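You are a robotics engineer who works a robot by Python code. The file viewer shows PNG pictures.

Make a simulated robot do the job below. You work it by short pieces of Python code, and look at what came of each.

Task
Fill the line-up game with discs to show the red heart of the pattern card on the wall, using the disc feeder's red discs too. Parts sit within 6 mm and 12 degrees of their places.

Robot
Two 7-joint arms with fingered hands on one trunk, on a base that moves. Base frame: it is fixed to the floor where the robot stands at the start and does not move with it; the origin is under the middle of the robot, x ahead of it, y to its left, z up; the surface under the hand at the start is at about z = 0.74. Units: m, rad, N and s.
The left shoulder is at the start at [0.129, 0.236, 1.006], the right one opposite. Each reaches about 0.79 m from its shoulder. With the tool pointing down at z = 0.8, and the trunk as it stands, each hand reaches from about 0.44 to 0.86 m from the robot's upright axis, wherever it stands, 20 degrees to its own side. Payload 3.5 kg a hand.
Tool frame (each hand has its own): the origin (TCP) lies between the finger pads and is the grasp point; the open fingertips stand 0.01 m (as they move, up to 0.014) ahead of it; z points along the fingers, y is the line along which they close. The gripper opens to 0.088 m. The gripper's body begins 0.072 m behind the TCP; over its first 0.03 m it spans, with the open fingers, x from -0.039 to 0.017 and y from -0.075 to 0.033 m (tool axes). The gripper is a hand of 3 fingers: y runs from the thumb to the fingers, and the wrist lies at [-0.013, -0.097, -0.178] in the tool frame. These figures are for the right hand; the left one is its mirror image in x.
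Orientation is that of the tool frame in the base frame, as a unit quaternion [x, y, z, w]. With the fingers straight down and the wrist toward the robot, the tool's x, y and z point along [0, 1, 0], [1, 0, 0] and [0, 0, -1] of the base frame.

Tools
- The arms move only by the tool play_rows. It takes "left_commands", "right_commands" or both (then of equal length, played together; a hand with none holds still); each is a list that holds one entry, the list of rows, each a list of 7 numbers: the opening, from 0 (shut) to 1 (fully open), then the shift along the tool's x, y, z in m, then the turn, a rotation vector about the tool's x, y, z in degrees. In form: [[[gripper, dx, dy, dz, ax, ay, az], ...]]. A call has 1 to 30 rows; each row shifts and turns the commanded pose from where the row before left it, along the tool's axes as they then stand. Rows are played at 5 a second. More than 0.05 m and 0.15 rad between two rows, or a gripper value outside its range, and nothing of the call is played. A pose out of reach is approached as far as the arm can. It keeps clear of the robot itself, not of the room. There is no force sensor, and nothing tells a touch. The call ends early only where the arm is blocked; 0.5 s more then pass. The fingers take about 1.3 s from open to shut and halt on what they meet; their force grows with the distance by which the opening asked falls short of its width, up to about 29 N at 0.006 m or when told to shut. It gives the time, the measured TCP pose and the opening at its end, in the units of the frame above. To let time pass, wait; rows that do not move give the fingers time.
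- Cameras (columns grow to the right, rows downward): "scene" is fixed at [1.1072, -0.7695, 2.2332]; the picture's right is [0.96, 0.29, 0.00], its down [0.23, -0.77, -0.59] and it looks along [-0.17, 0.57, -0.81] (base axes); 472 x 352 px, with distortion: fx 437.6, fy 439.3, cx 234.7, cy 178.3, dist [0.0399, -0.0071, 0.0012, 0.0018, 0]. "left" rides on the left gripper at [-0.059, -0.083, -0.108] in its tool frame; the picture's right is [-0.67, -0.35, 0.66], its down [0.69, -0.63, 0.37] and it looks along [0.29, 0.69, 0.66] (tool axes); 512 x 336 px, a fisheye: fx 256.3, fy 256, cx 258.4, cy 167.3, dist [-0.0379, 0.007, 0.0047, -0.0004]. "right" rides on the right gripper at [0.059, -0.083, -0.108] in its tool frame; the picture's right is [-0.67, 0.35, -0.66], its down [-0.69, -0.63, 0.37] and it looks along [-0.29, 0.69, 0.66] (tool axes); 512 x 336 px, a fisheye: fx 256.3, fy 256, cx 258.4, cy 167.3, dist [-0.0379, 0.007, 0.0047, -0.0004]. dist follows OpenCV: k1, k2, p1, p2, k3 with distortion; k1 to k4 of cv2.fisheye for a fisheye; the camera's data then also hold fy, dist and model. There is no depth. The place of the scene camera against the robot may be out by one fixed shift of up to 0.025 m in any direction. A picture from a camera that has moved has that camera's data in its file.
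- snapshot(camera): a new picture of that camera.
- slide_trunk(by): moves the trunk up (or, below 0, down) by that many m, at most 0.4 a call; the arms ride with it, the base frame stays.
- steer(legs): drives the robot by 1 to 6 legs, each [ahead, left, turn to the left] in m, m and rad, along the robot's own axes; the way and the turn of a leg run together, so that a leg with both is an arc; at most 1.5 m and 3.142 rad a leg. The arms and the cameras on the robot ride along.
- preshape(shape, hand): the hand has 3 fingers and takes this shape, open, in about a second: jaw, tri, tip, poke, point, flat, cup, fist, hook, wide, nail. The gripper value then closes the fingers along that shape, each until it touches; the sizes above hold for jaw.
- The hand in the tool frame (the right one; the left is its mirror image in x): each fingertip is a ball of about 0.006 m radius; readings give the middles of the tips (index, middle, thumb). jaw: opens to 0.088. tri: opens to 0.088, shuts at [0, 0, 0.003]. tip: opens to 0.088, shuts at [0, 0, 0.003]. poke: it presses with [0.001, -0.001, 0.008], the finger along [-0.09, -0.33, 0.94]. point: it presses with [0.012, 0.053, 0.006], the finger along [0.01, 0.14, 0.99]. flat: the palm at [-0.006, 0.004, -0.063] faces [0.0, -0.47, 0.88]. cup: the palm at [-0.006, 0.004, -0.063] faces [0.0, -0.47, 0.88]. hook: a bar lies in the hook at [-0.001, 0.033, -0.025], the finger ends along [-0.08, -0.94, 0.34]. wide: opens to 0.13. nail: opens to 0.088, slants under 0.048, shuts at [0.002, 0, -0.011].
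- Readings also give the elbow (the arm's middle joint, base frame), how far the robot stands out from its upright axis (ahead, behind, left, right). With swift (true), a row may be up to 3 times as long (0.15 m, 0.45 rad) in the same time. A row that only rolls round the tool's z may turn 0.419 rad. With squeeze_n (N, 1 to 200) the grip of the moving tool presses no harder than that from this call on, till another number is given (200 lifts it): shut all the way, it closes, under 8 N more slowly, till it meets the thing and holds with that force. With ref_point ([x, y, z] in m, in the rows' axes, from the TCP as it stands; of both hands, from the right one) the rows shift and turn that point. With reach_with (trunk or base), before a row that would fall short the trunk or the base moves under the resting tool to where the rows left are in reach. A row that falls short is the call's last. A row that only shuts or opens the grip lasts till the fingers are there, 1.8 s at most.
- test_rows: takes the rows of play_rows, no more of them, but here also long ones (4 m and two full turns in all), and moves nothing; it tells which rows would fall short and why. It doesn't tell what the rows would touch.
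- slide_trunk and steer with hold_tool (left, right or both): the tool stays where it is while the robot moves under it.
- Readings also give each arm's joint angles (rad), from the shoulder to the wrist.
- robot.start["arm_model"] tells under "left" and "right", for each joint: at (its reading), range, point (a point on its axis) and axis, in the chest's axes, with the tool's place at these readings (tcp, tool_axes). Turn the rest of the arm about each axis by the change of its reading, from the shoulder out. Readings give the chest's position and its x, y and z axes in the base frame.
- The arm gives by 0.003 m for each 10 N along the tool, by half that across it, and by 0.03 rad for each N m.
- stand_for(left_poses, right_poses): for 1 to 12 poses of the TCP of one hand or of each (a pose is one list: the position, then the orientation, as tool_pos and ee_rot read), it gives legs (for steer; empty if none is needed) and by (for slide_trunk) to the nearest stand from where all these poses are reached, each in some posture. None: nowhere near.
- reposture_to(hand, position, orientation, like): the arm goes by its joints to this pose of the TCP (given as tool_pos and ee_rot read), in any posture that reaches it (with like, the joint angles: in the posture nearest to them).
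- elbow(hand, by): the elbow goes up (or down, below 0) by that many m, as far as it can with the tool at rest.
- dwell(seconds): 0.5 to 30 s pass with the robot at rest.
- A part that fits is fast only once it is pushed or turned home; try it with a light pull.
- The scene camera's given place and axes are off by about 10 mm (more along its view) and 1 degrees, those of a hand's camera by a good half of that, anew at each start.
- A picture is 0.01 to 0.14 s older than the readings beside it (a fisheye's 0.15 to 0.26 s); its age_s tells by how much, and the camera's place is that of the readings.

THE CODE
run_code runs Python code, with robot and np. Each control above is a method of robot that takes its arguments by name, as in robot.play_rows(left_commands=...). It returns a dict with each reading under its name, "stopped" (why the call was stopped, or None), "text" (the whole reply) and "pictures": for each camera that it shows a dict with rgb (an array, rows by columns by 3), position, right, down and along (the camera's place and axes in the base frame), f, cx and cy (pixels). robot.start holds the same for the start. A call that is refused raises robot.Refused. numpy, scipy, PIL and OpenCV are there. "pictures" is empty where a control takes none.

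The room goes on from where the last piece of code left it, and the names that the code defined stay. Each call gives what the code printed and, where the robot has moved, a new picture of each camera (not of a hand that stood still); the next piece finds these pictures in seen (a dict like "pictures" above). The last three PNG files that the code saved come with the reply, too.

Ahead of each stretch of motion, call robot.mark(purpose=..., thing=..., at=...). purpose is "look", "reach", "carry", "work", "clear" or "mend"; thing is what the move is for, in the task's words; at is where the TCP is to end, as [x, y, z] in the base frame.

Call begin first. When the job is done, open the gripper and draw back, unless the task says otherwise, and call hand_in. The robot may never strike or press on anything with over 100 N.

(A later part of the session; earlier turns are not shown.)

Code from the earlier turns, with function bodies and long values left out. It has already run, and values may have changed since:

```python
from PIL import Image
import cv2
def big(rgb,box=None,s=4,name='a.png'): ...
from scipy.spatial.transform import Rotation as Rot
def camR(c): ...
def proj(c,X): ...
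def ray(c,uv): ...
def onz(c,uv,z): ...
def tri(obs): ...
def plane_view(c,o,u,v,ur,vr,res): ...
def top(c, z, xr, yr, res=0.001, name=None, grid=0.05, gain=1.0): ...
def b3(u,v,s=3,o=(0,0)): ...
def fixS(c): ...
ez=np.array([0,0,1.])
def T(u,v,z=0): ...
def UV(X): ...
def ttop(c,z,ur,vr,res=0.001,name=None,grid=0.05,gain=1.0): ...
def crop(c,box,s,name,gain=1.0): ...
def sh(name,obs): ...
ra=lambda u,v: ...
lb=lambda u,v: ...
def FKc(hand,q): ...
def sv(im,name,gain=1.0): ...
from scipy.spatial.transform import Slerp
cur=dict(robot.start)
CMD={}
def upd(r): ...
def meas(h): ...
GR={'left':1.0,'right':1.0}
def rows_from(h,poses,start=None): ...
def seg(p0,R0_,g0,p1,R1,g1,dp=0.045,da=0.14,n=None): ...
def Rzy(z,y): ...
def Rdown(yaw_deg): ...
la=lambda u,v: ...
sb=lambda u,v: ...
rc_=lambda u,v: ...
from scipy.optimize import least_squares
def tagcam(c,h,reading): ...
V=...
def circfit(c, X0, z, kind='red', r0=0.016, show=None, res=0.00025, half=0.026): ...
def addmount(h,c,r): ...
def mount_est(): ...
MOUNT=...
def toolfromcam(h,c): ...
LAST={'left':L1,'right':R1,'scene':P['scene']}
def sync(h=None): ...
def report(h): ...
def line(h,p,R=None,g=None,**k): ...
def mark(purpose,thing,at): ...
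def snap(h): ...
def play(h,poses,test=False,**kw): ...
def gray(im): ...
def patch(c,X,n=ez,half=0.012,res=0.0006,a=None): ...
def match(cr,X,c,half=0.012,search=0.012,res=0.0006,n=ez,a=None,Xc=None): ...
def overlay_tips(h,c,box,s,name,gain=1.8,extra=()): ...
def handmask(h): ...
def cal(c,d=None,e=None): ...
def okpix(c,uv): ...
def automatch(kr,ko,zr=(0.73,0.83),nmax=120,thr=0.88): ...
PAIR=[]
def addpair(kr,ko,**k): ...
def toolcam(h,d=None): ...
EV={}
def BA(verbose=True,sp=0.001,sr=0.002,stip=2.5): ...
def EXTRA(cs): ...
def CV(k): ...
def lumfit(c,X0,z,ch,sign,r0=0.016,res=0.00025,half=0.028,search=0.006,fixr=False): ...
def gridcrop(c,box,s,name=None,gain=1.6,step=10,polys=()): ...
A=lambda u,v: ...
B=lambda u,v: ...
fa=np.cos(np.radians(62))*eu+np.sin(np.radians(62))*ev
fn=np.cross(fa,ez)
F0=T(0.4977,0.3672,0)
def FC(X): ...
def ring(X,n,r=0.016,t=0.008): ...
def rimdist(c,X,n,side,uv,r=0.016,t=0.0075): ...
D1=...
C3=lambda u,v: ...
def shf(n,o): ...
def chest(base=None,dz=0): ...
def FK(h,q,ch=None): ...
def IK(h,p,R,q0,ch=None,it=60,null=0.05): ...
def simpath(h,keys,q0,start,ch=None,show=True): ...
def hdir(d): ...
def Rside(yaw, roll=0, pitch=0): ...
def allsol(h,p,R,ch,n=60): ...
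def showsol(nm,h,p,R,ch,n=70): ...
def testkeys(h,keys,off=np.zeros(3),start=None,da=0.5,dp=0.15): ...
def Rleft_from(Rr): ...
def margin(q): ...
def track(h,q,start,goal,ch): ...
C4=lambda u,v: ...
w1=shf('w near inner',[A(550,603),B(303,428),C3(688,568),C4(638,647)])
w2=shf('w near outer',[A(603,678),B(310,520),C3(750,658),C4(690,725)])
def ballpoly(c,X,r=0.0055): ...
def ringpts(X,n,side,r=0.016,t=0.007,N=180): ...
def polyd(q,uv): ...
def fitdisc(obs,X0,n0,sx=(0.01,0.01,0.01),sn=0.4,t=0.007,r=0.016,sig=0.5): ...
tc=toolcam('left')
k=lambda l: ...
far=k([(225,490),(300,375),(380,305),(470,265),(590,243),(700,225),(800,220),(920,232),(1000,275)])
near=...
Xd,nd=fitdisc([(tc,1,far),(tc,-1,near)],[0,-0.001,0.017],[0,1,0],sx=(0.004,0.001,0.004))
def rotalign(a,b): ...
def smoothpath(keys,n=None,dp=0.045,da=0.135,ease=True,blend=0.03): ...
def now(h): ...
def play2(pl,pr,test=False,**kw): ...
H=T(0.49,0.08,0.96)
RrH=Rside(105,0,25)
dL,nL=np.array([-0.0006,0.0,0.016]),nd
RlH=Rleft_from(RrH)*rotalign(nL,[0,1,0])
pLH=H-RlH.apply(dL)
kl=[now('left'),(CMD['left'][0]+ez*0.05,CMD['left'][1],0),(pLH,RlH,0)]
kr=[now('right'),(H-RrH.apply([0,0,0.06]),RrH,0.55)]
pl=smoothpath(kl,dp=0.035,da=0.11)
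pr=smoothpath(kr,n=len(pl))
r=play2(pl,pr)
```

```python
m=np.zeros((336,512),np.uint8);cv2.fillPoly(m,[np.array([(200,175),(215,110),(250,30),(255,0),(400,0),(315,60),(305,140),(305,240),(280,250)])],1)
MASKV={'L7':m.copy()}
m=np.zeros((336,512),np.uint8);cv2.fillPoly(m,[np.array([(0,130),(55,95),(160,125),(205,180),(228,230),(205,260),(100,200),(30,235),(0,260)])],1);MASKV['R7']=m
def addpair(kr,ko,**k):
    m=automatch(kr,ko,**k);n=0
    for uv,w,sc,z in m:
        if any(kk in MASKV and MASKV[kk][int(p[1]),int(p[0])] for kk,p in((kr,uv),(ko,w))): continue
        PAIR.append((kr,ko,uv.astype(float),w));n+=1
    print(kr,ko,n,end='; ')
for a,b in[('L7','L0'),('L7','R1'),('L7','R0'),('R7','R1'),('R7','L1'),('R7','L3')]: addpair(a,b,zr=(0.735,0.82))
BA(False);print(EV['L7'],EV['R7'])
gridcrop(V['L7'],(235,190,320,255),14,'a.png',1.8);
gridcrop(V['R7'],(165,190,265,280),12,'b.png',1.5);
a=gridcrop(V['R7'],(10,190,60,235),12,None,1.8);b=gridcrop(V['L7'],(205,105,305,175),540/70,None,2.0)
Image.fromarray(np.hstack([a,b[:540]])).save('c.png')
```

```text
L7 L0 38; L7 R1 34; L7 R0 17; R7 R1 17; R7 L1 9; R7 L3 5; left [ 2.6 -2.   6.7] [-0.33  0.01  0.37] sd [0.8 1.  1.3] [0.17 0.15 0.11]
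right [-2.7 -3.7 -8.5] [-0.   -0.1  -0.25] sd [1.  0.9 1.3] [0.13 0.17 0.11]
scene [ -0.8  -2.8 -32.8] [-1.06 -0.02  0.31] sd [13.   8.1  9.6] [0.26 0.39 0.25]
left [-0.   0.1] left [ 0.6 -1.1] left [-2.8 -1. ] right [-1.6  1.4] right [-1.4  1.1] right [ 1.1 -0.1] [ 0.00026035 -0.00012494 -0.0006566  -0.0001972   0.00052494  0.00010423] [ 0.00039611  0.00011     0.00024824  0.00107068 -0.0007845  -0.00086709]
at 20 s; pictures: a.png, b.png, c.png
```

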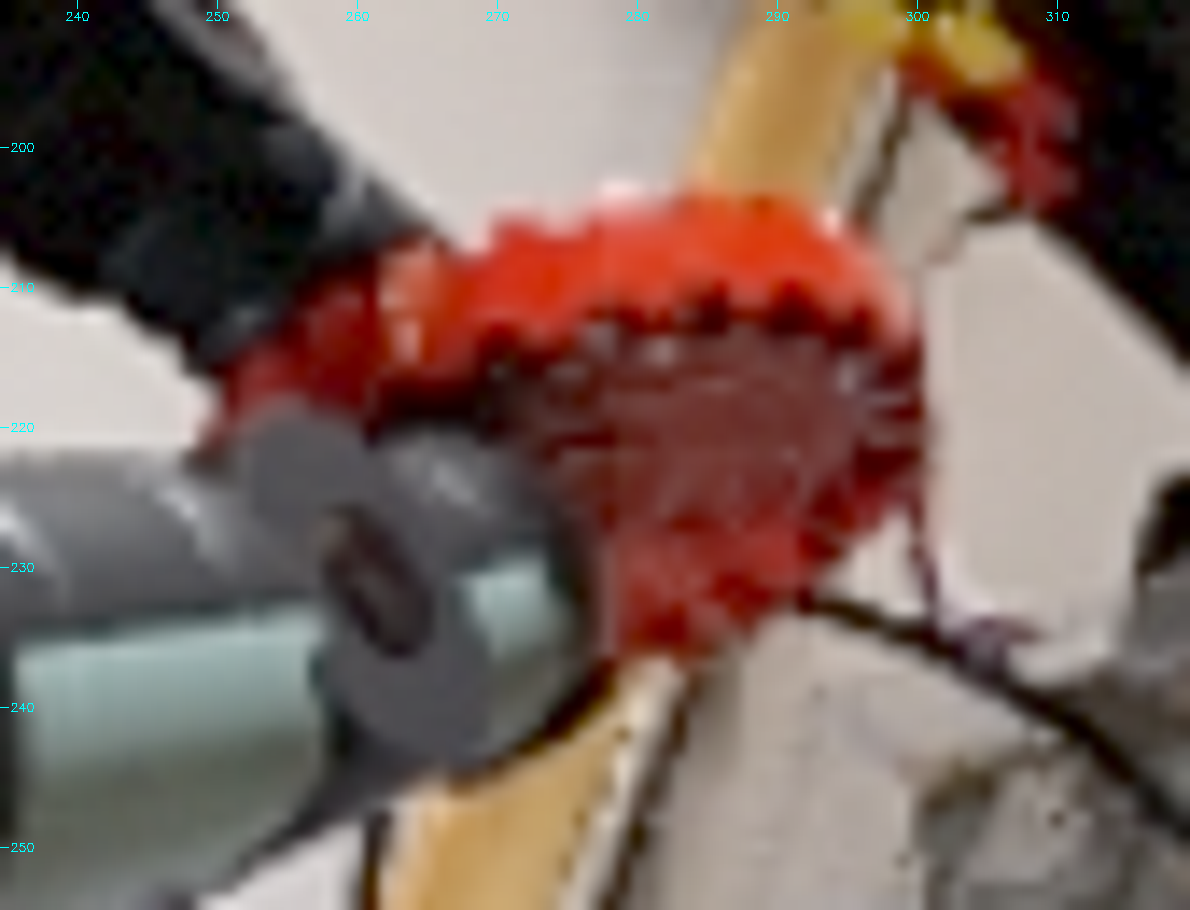

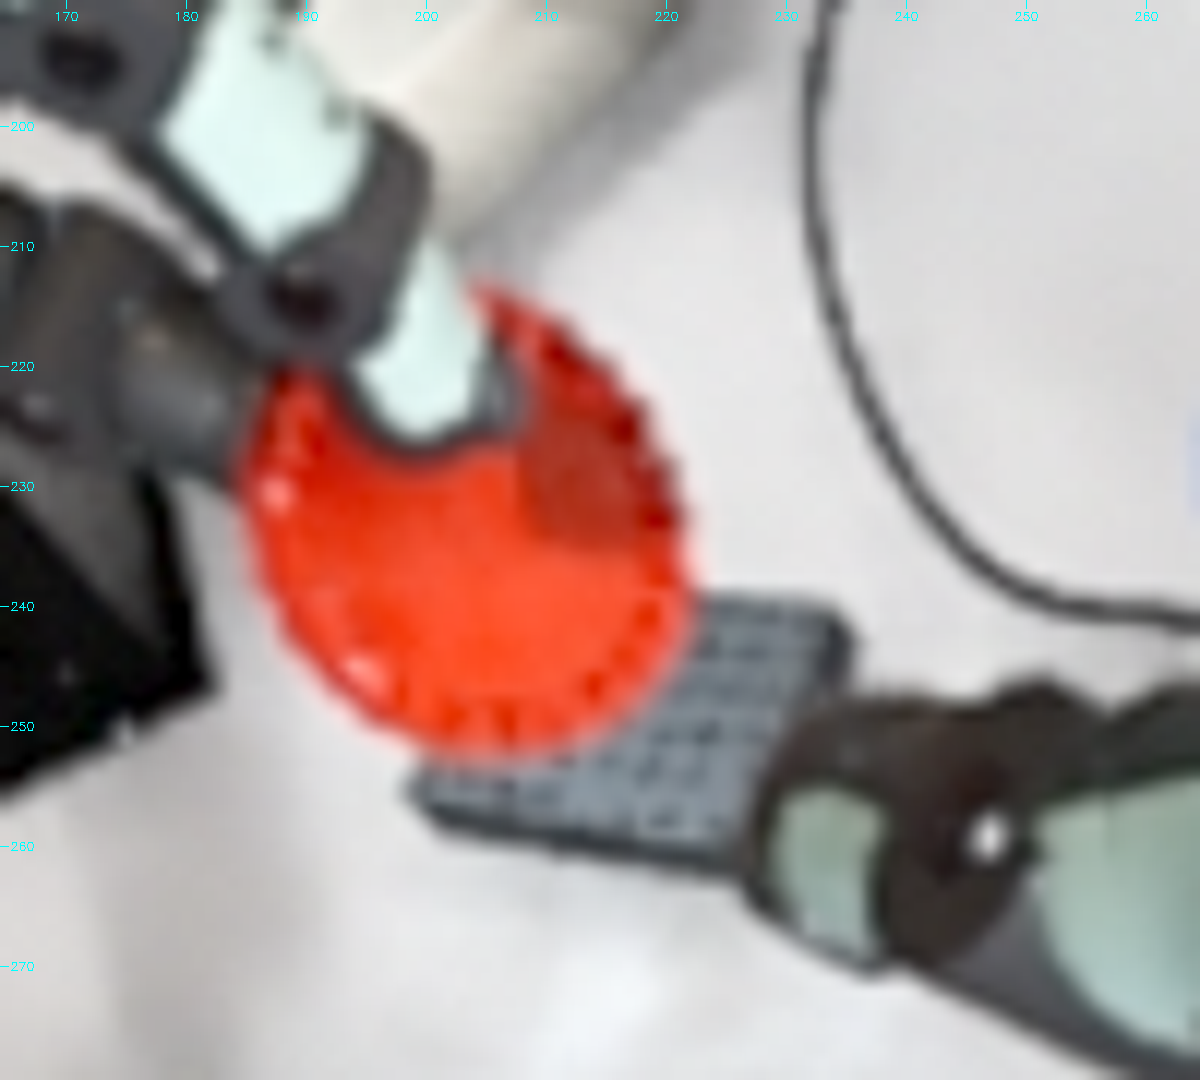

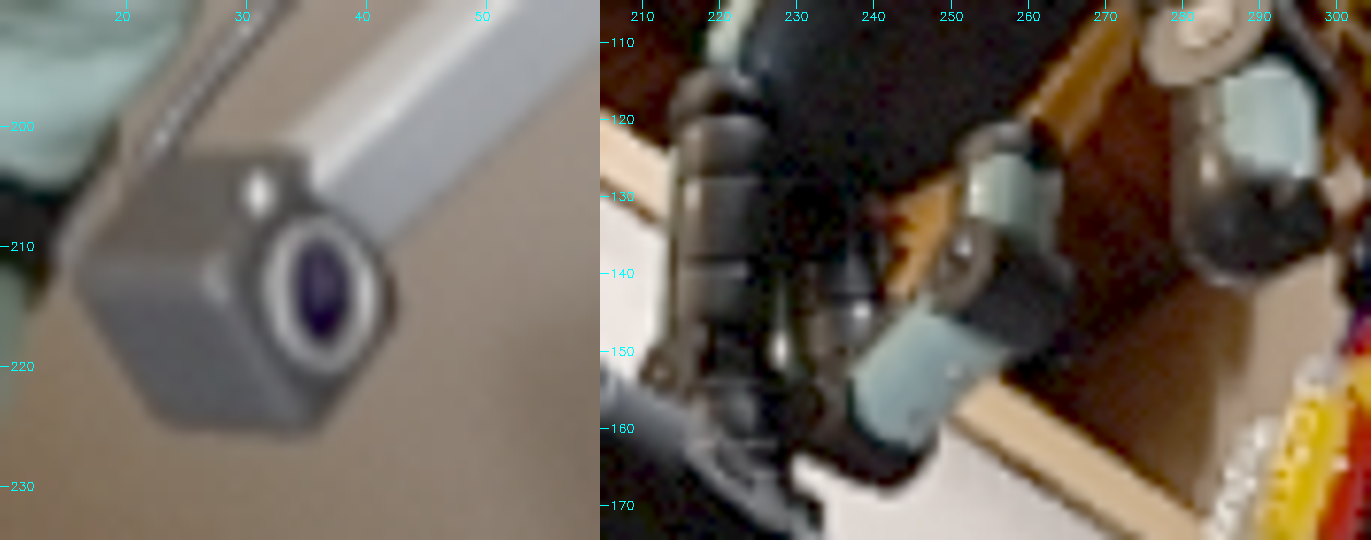

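```python
from scipy.spatial import ConvexHull
def outline(c,X,n,side,r,t):
    if side!=0: return proj(c,ringpts(X,n,side,r,t))
    q=proj(c,np.vstack([ringpts(X,n,1,r,t,90),ringpts(X,n,-1,r,t,90)]));hv=ConvexHull(q).vertices
    return q[np.r_[hv,hv[0]]]
def fitdisc(obs,X0,n0,sx=(0.01,0.01,0.01),sn=0.4,t=0.007,r=0.016,sig=0.5,quiet=False):
    n0=np.array(n0,float);a=np.cross(n0,[0.3,0.2,0.9]);a/=np.linalg.norm(a);b=np.cross(n0,a)
    def un(x): n=n0+a*x[3]+b*x[4];return np.array(X0)+x[:3],n/np.linalg.norm(n)
    def f(x):
        X,n=un(x);out=[]
        for c,side,uvs in obs:
            q=outline(c,X,n,side,r,t);out+=[polyd(q,uv)/sig for uv in uvs]
        return np.r_[out,x[:3]/np.array(sx),x[3:]/sn]
    s=least_squares(f,np.zeros(5),x_scale=[.001,.001,.001,.05,.05],loss='soft_l1',f_scale=1.5);X,n=un(s.x)
    sd=np.sqrt(np.diag(np.linalg.inv(s.jac.T@s.jac)))
    if not quiet: print('disc',np.round(X*1000,1),'n',np.round(n,3),'rms px %.2f'%(np.std(s.fun[:-5])*sig),'sd',np.round(sd[:3]*1000,1),np.round(np.degrees(sd[3:]),1))
    return X,n
def toolpose(k):
    h=V[k]['hand'];c=cal(V[k],np.zeros(6),EV.get(k));return toolfromcam(h,c)
def inframe(c,p,R):
    o=dict(c);o['position']=R.inv().apply(c['position']-p)
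    for a in('right','down','along'): o[a]=R.inv().apply(c[a])
    return o
pR,RR=toolpose('R7');pL,RL=toolpose('L7')
cR=inframe(CV('R7'),pR,RR);cL=inframe(CV('L7'),pR,RR)
k=lambda l:[b3(u,v,14,(235,190)) for u,v in l];k2=lambda l:[b3(u,v,12,(165,190)) for u,v in l]
far=k([(192,450),(260,335),(420,238),(520,220),(620,200),(720,190),(790,195),(870,245)])
near=k([(450,372),(540,345),(650,318),(750,308),(915,400),(905,490),(830,575),(760,625),(690,660)])
sil=k2([(480,283),(560,315),(635,390),(680,480),(698,580),(680,660),(610,735),(500,768),(410,745),(320,680),(258,590),(238,470),(270,375)])
X0=RR.inv().apply(pL+RL.apply(dL)-pR)
print(X0)
Xr,nr=fitdisc([(cL,-1,far),(cL,1,near),(cR,0,sil)],X0,[0,0,1.])
Xr1,nr1=fitdisc([(cR,0,sil)],X0,[0,0,1.]);Xr2,nr2=fitdisc([(cL,-1,far),(cL,1,near)],X0,[0,0,1.])
print('in left',RL.inv().apply(pR+RR.apply(Xr)-pL),RL.inv().apply(RR.apply(nr)))
print('left lens in R7',proj(CV('R7'),CV('L7')['position']),'nominal',proj(CV('R7'),pL+RL.apply(MOUNT['left'][0])),b3(320,290,12,(10,190)))
a=gridcrop(cR,(165,150,300,290),7,None,1.5,polys=ring(Xr,nr,t=0.007)+[ballpoly(cR,np.array(t)) for t in cur['right_fingertips']]+[ballpoly(cR,RR.inv().apply(pL+RL.apply(t)-pR)) for t in cur['left_fingertips']])
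b=gridcrop(cL,(200,110,320,250),7,None,1.9,polys=ring(Xr,nr,t=0.007)+[ballpoly(cL,np.array(t)) for t in cur['right_fingertips']])
Image.fromarray(np.hstack([a,b])).save('a.png')
```

```text
[0.0014222  0.00058008 0.06200637]
disc [ 3.7  0.2 62.2] n [-0.097 -0.105  0.99 ] rms px 1.02 sd [0.2 0.2 0.2] [0.8 1.1]
disc [ 3.9 -1.5 60.2] n [-0.007 -0.212  0.977] rms px 0.21 sd [0.8 1.  2.2] [2.2 2.3]
disc [-2.9  4.7 57.2] n [-0.027 -0.045  0.999] rms px 0.51 sd [1.3 0.8 1. ] [1.  1.3]
in left [-0.00095487 -0.00011317  0.01367967] [ 0.06894322 -0.99741906  0.02005115]
left lens in R7 [[ 44.30804471 221.14716799]] nominal [[ 41.57574813 218.21746666]] (36.20833333333333, 213.70833333333334)
at 20 s; pictures: a.png
```

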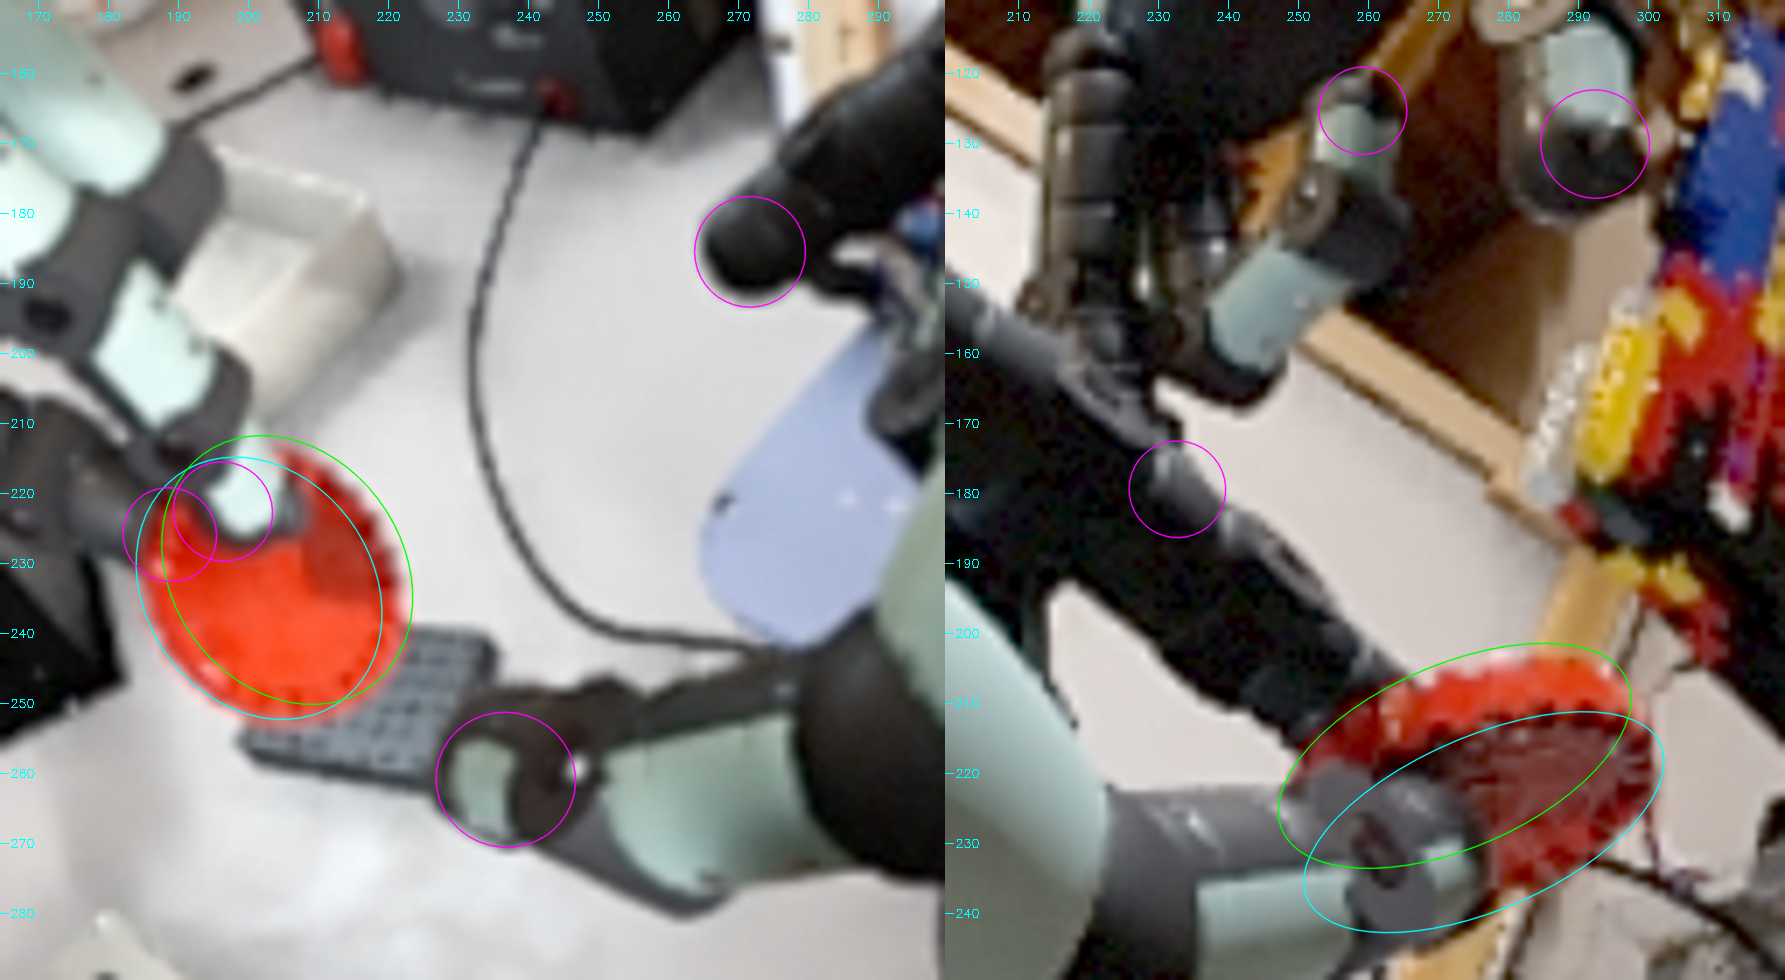

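```python
for r_,t_ in[(0.016,0.007),(0.0156,0.007),(0.0153,0.007),(0.0156,0.006),(0.0153,0.006),(0.015,0.006),(0.0156,0.005)]:
    print(r_,t_,end=' ');fitdisc([(cL,-1,far),(cL,1,near),(cR,0,sil)],X0,[0,0,1.],r=r_,t=t_)
for r_,t_ in[(0.0156,0.006)]:
    fitdisc([(cR,0,sil)],X0,[0,0,1.],r=r_,t=t_);fitdisc([(cL,-1,far),(cL,1,near)],X0,[0,0,1.],r=r_,t=t_)
Xr,nr=fitdisc([(cL,-1,far),(cL,1,near),(cR,0,sil)],X0,[0,0,1.],r=0.0155,t=0.006)
a=gridcrop(cR,(170,200,240,265),12,None,1.5,polys=ring(Xr,nr,r=0.0155,t=0.006))
b=gridcrop(cL,(240,190,310,255),12,None,1.9,polys=ring(Xr,nr,r=0.0155,t=0.006))
Image.fromarray(np.hstack([a,b])).save('a.png')
```

```text
0.016 0.007 disc [ 3.7  0.2 62.2] n [-0.097 -0.105  0.99 ] rms px 1.02 sd [0.2 0.2 0.2] [0.8 1.1]
0.0156 0.007 disc [ 3.8 -0.1 62.1] n [-0.07  -0.076  0.995] rms px 0.95 sd [0.2 0.2 0.2] [0.8 1.1]
0.0153 0.007 disc [ 3.9 -0.3 62. ] n [-0.051 -0.057  0.997] rms px 0.94 sd [0.2 0.2 0.2] [0.8 1.2]
0.0156 0.006 disc [ 3.8 -0.2 62.1] n [-0.043 -0.03   0.999] rms px 0.78 sd [0.2 0.2 0.2] [0.9 1.2]
0.0153 0.006 disc [ 3.9 -0.4 62. ] n [-0.031 -0.019  0.999] rms px 0.80 sd [0.2 0.2 0.2] [0.9 1.2]
0.015 0.006 disc [ 3.9 -0.5 62. ] n [-0.019 -0.011  1.   ] rms px 0.85 sd [0.2 0.2 0.2] [1.  1.2]
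0.0156 0.005 disc [ 3.7 -0.4 62.2] n [-0.032 -0.018  0.999] rms px 0.86 sd [0.2 0.2 0.2] [1.  1.3]
disc [ 5.9 -4.2 54.8] n [-0.018 -0.193  0.981] rms px 0.18 sd [0.8 1.  2.1] [2.2 2.4]
disc [ 3.   0.9 61.4] n [-0.037 -0.042  0.998] rms px 0.43 sd [1.5 0.9 1.1] [1.  1.3]
disc [ 3.8 -0.3 62.1] n [-0.041 -0.03   0.999] rms px 0.78 sd [0.2 0.2 0.2] [0.9 1.2]
at 20 s; pictures: a.png
```

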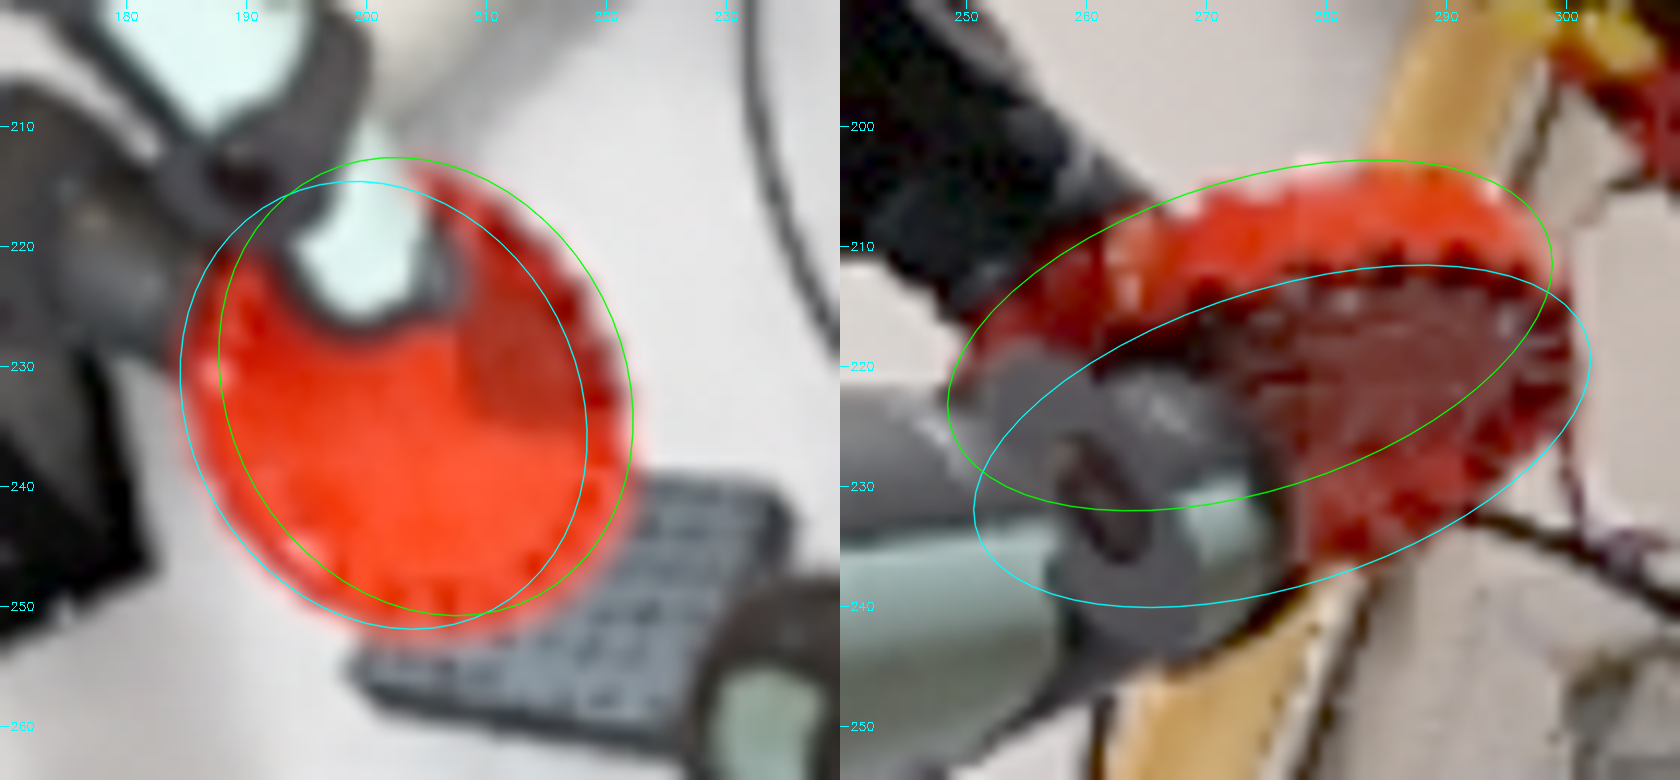

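```python
p0,R0_=CMD['right'];Rn=R0_*rotalign([0,0,1],[-0.035,-0.03,1])
tg=p0+R0_.apply([0.0035,-0.0002,0.0618])-Rn.apply([0,0,0.0028])
mark('reach','red disc in the left hand',tg)
r=play('right',line('right',tg,Rn,0.49,n=4));print(r['right_fingertips'],r['left_fingertips'])
V['R8']=LAST['right'];V['L8']=snap('left')
def showpair(kr,kl,Xr,nr,name='a.png'):
    pR,RR=toolpose(kr);pL,RL=toolpose(kl);cR=inframe(CV(kr),pR,RR);cL=inframe(CV(kl),pR,RR)
    pl=ring(Xr,nr,r=0.0157,t=0.006)
    a=gridcrop(cR,(205,165,305,285),8,None,1.5,polys=pl+[ballpoly(cR,np.array(t),0.005) for t in cur['right_fingertips']])
    b=gridcrop(cL,(225,155,345,275),8,None,1.9,polys=pl+[ballpoly(cL,np.array(t),0.005) for t in cur['right_fingertips']])
    Image.fromarray(np.hstack([a,b])).save(name);return cR,cL
cR,cL=showpair('R8','L8',np.array([0,0,0.0028]),[0,0,1])
gridcrop(cL,(225,155,345,275),10,'b.png',2.0);
```

```text
right at [0.4884 0.0789 0.9662] err mm [-1.4 -1.7  2.5] deg [-0.19  0.22 -0.17] open 0.0429 q [1.639, 0.983, -1.04, 2.142, 1.206, -0.723, 2.117] t 21.0
[[0.0002, 0.027, 0.0031], [-0.0065, -0.0029, -0.0391], [0.0003, -0.0278, 0.0014]] [[-0.0019, 0.0047, 0.0033], [0.0076, -0.0025, -0.0489], [0.0004, -0.0086, 0.0024]]
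at 21 s; pictures: scene, right, a.png, b.png
```

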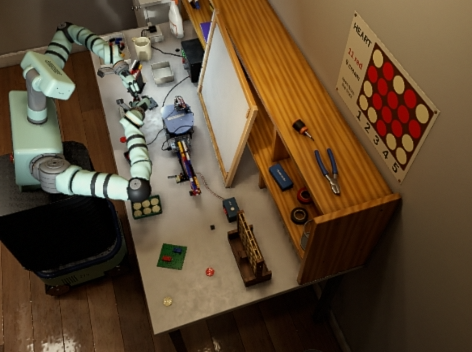

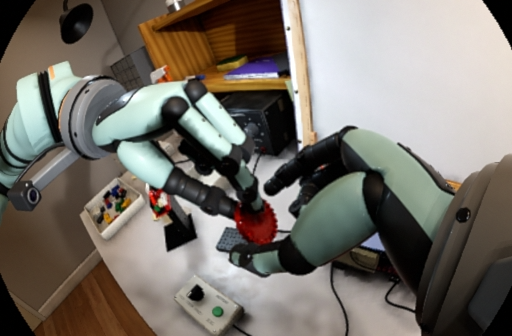

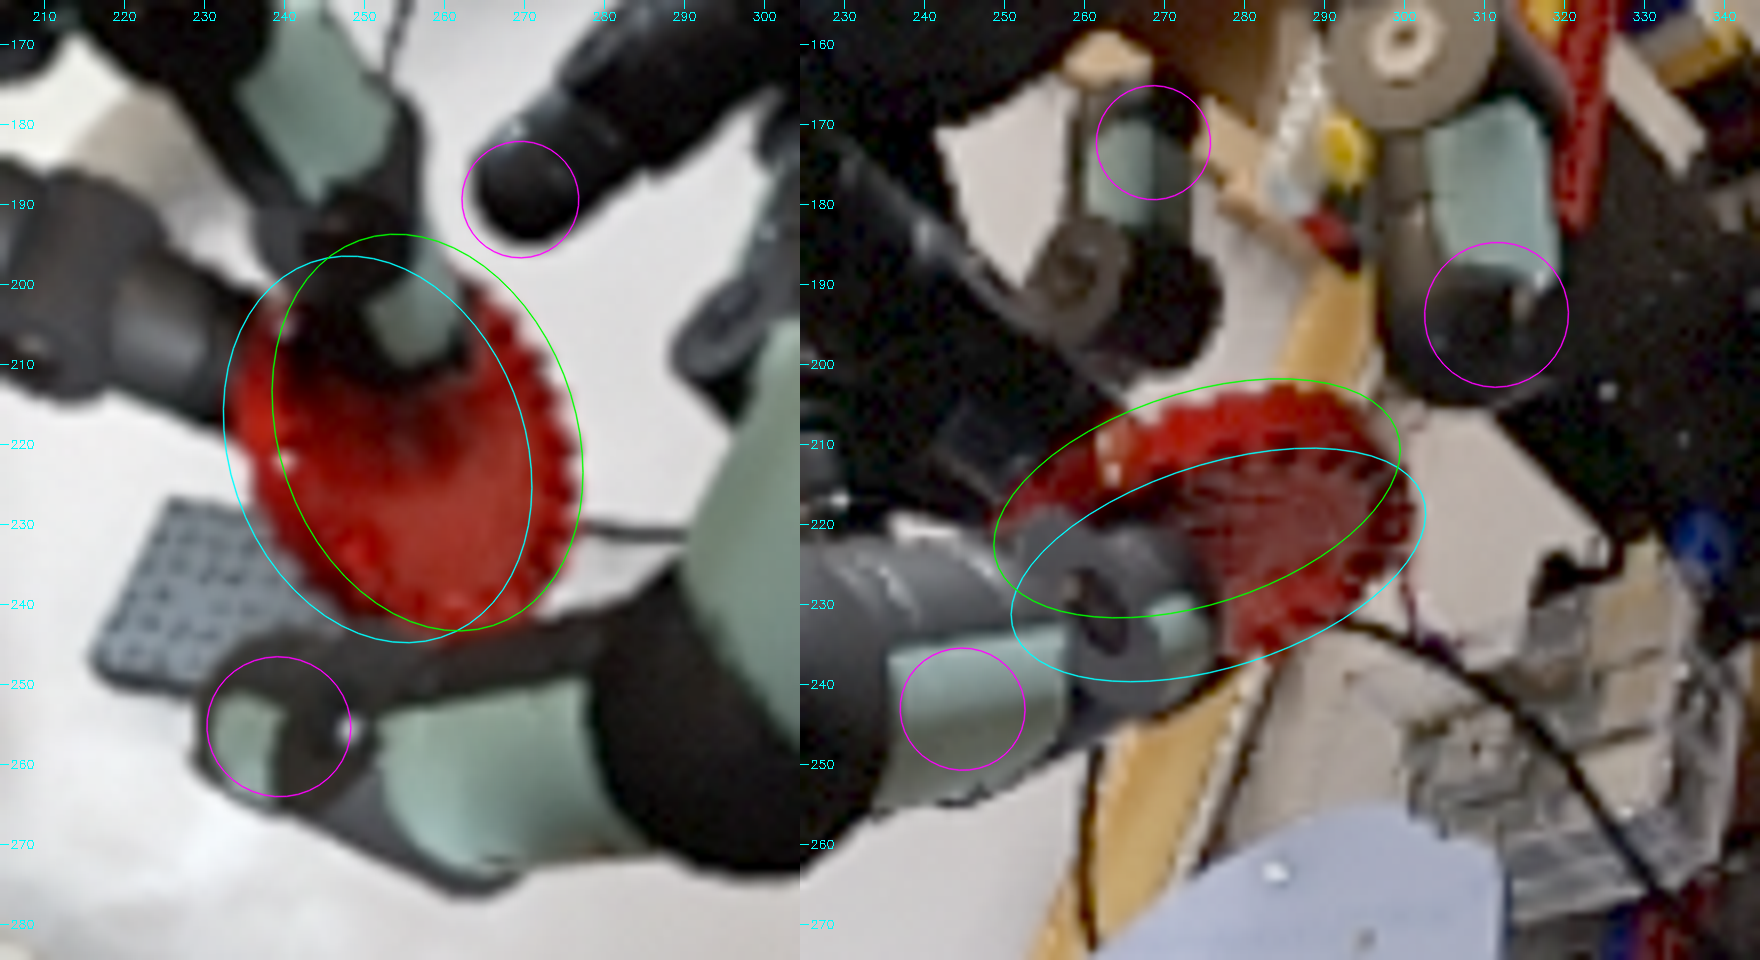

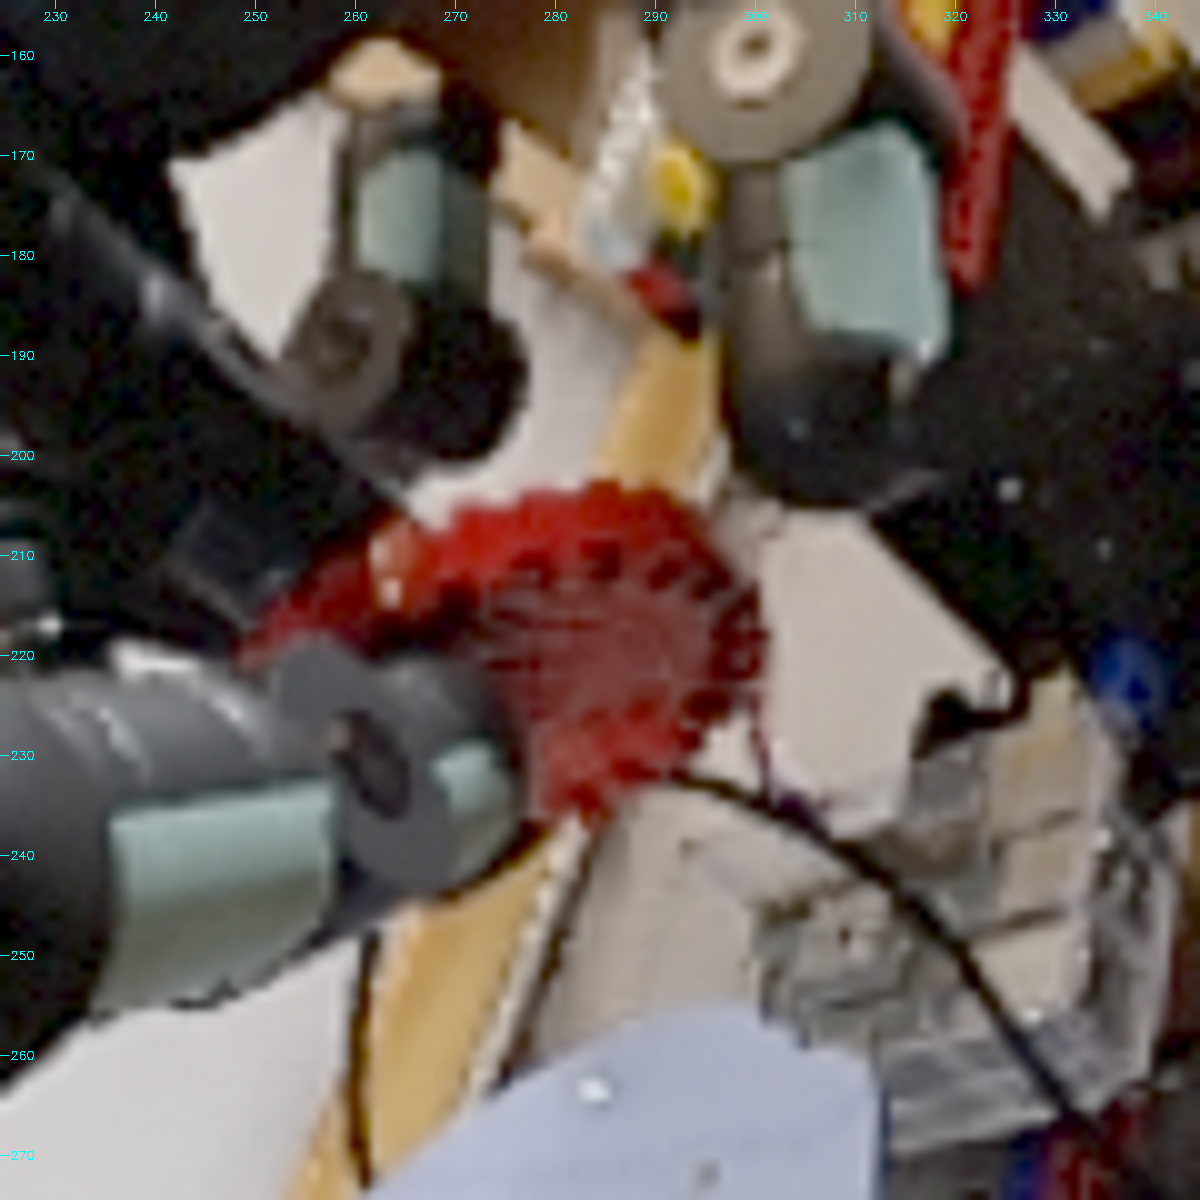

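```python
p0,R0_=CMD['right']
r=play('right',[(p0,R0_,0.0)],squeeze_n=10);print(r['right_fingertips'],r['left_fingertips'],r['left_opening'])
V['R9']=LAST['right'];V['L9']=snap('left')
cR,cL=showpair('R9','L9',np.array([0,0,0.0028]),[0,0,1])
```

```text
right at [0.4883 0.0802 0.9648] err mm [-1.5 -0.3  1.1] deg [-0.07  0.35 -0.15] open 0.0262 q [1.637, 0.981, -1.04, 2.14, 1.204, -0.723, 2.117] t 22.5
[[0.0008, 0.0184, 0.0035], [-0.0071, -0.0027, -0.044], [0.0009, -0.0209, 0.0035]] [[-0.0019, 0.0047, 0.0033], [0.0076, -0.0025, -0.0489], [0.0004, -0.0086, 0.0024]] 0.0038
at 22 s; pictures: scene, right, a.png
```

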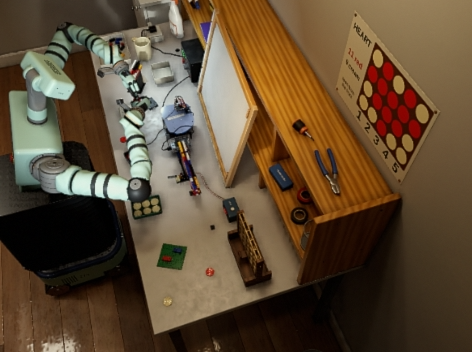

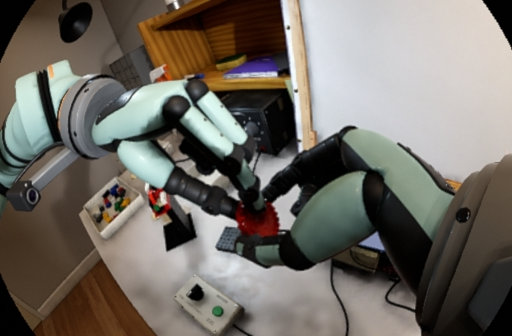

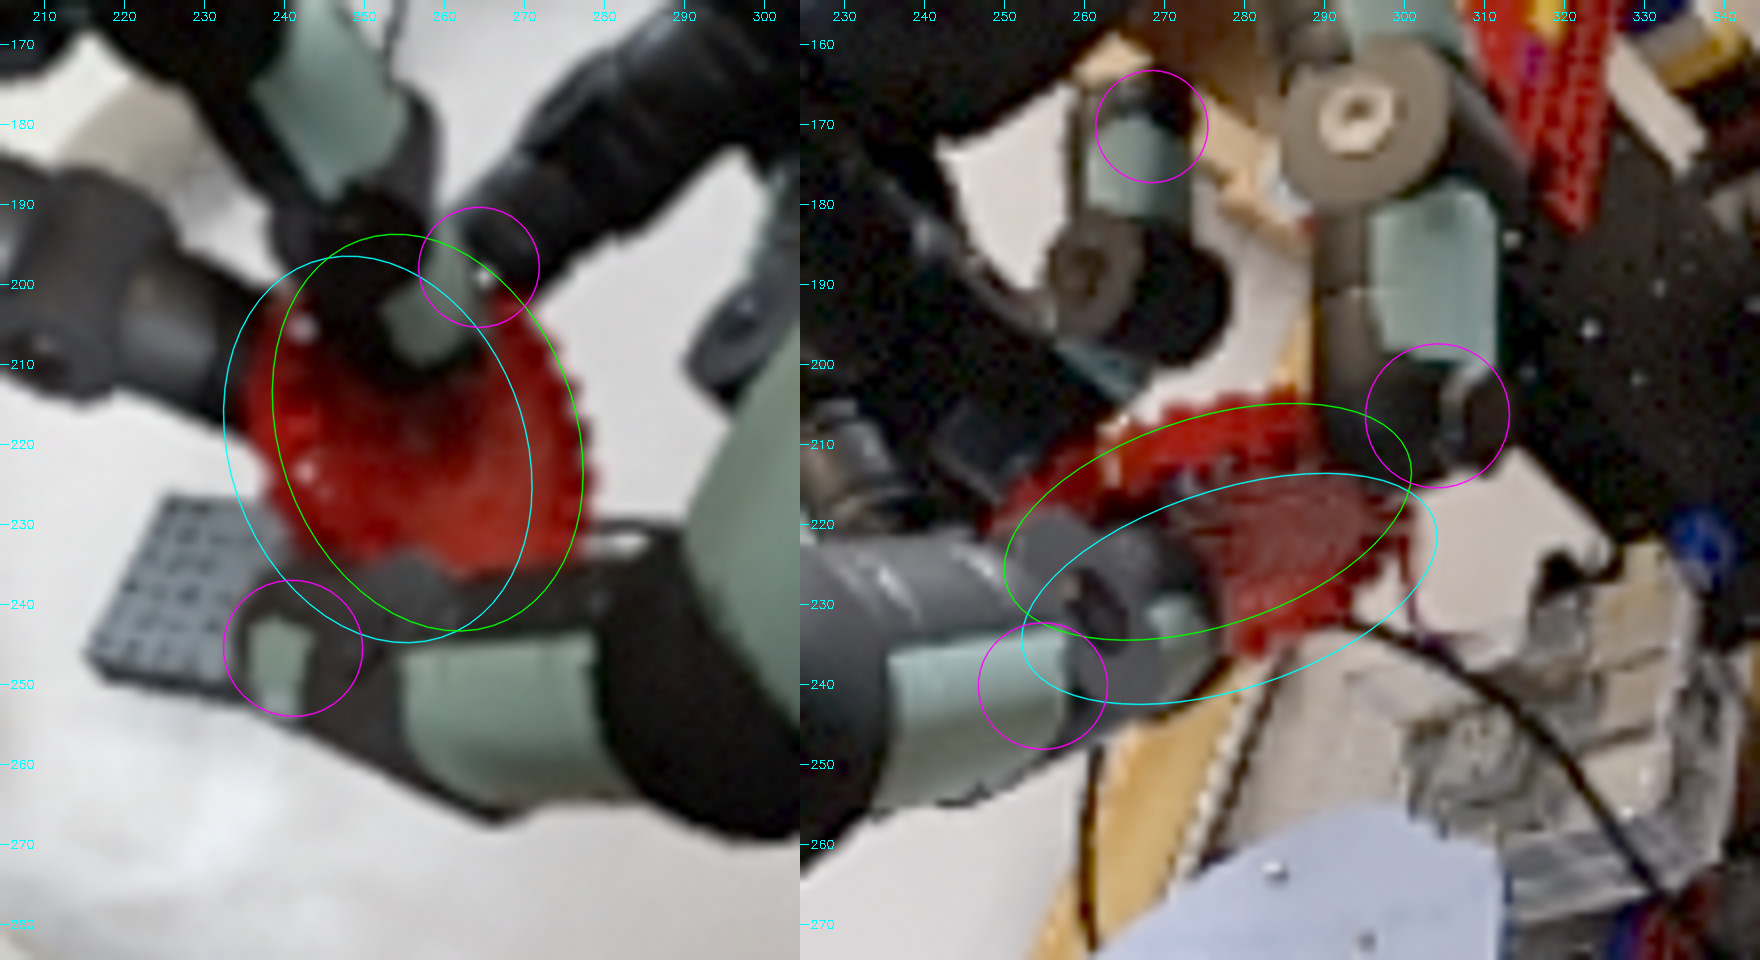

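```python
p0,R0_=CMD['left'];tg=p0+R0_.apply([0,-0.01,-0.06])
mark('clear','red disc, now in the right hand',tg)
ps=[(p0,R0_,0.25)]+seg(p0,R0_,0.25,p0+R0_.apply([0,0,-0.02]),R0_,0.25,n=2)+seg(p0+R0_.apply([0,0,-0.02]),R0_,0.25,tg,R0_,0.25,n=2)
r=play('left',ps);print(r['right_fingertips'],r['right_opening'])
V['L10']=LAST['left'];V['R10']=snap('right')
pR,RR=toolpose('R10');cR=inframe(CV('R10'),pR,RR);cL=inframe(CV('L10'),pR,RR)
uv=proj(cL,[0,0,0.003])[0].astype(int);bx=(uv[0]-40,uv[1]-40,uv[0]+40,uv[1]+40);print(bx)
a=gridcrop(cR,(215,180,295,260),11,None,1.6);b=gridcrop(cL,bx,11,None,1.9);Image.fromarray(np.hstack([a,b])).save('a.png')
pl=ring(np.array([0,0,0.003]),[0,0,1],r=0.0157,t=0.005)
a=gridcrop(cR,(215,180,295,260),11,None,1.6,polys=pl);b=gridcrop(cL,bx,11,None,1.9,polys=pl);Image.fromarray(np.hstack([a,b])).save('b.png')
```

```text
left at [0.4738 0.124  1.0232] err mm [-2.8  0.   1.9] deg [-0.02 -0.06  0.07] open 0.0229 q [1.553, 1.66, -0.801, 2.192, 2.459, -0.703, -0.098] t 25.0
[[0.0008, 0.0184, 0.0035], [-0.0072, -0.0019, -0.0488], [0.0009, -0.0209, 0.0035]] 0.0269
(np.int64(275), np.int64(190), np.int64(355), np.int64(270))
at 25 s; pictures: scene, left, a.png, b.png
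```

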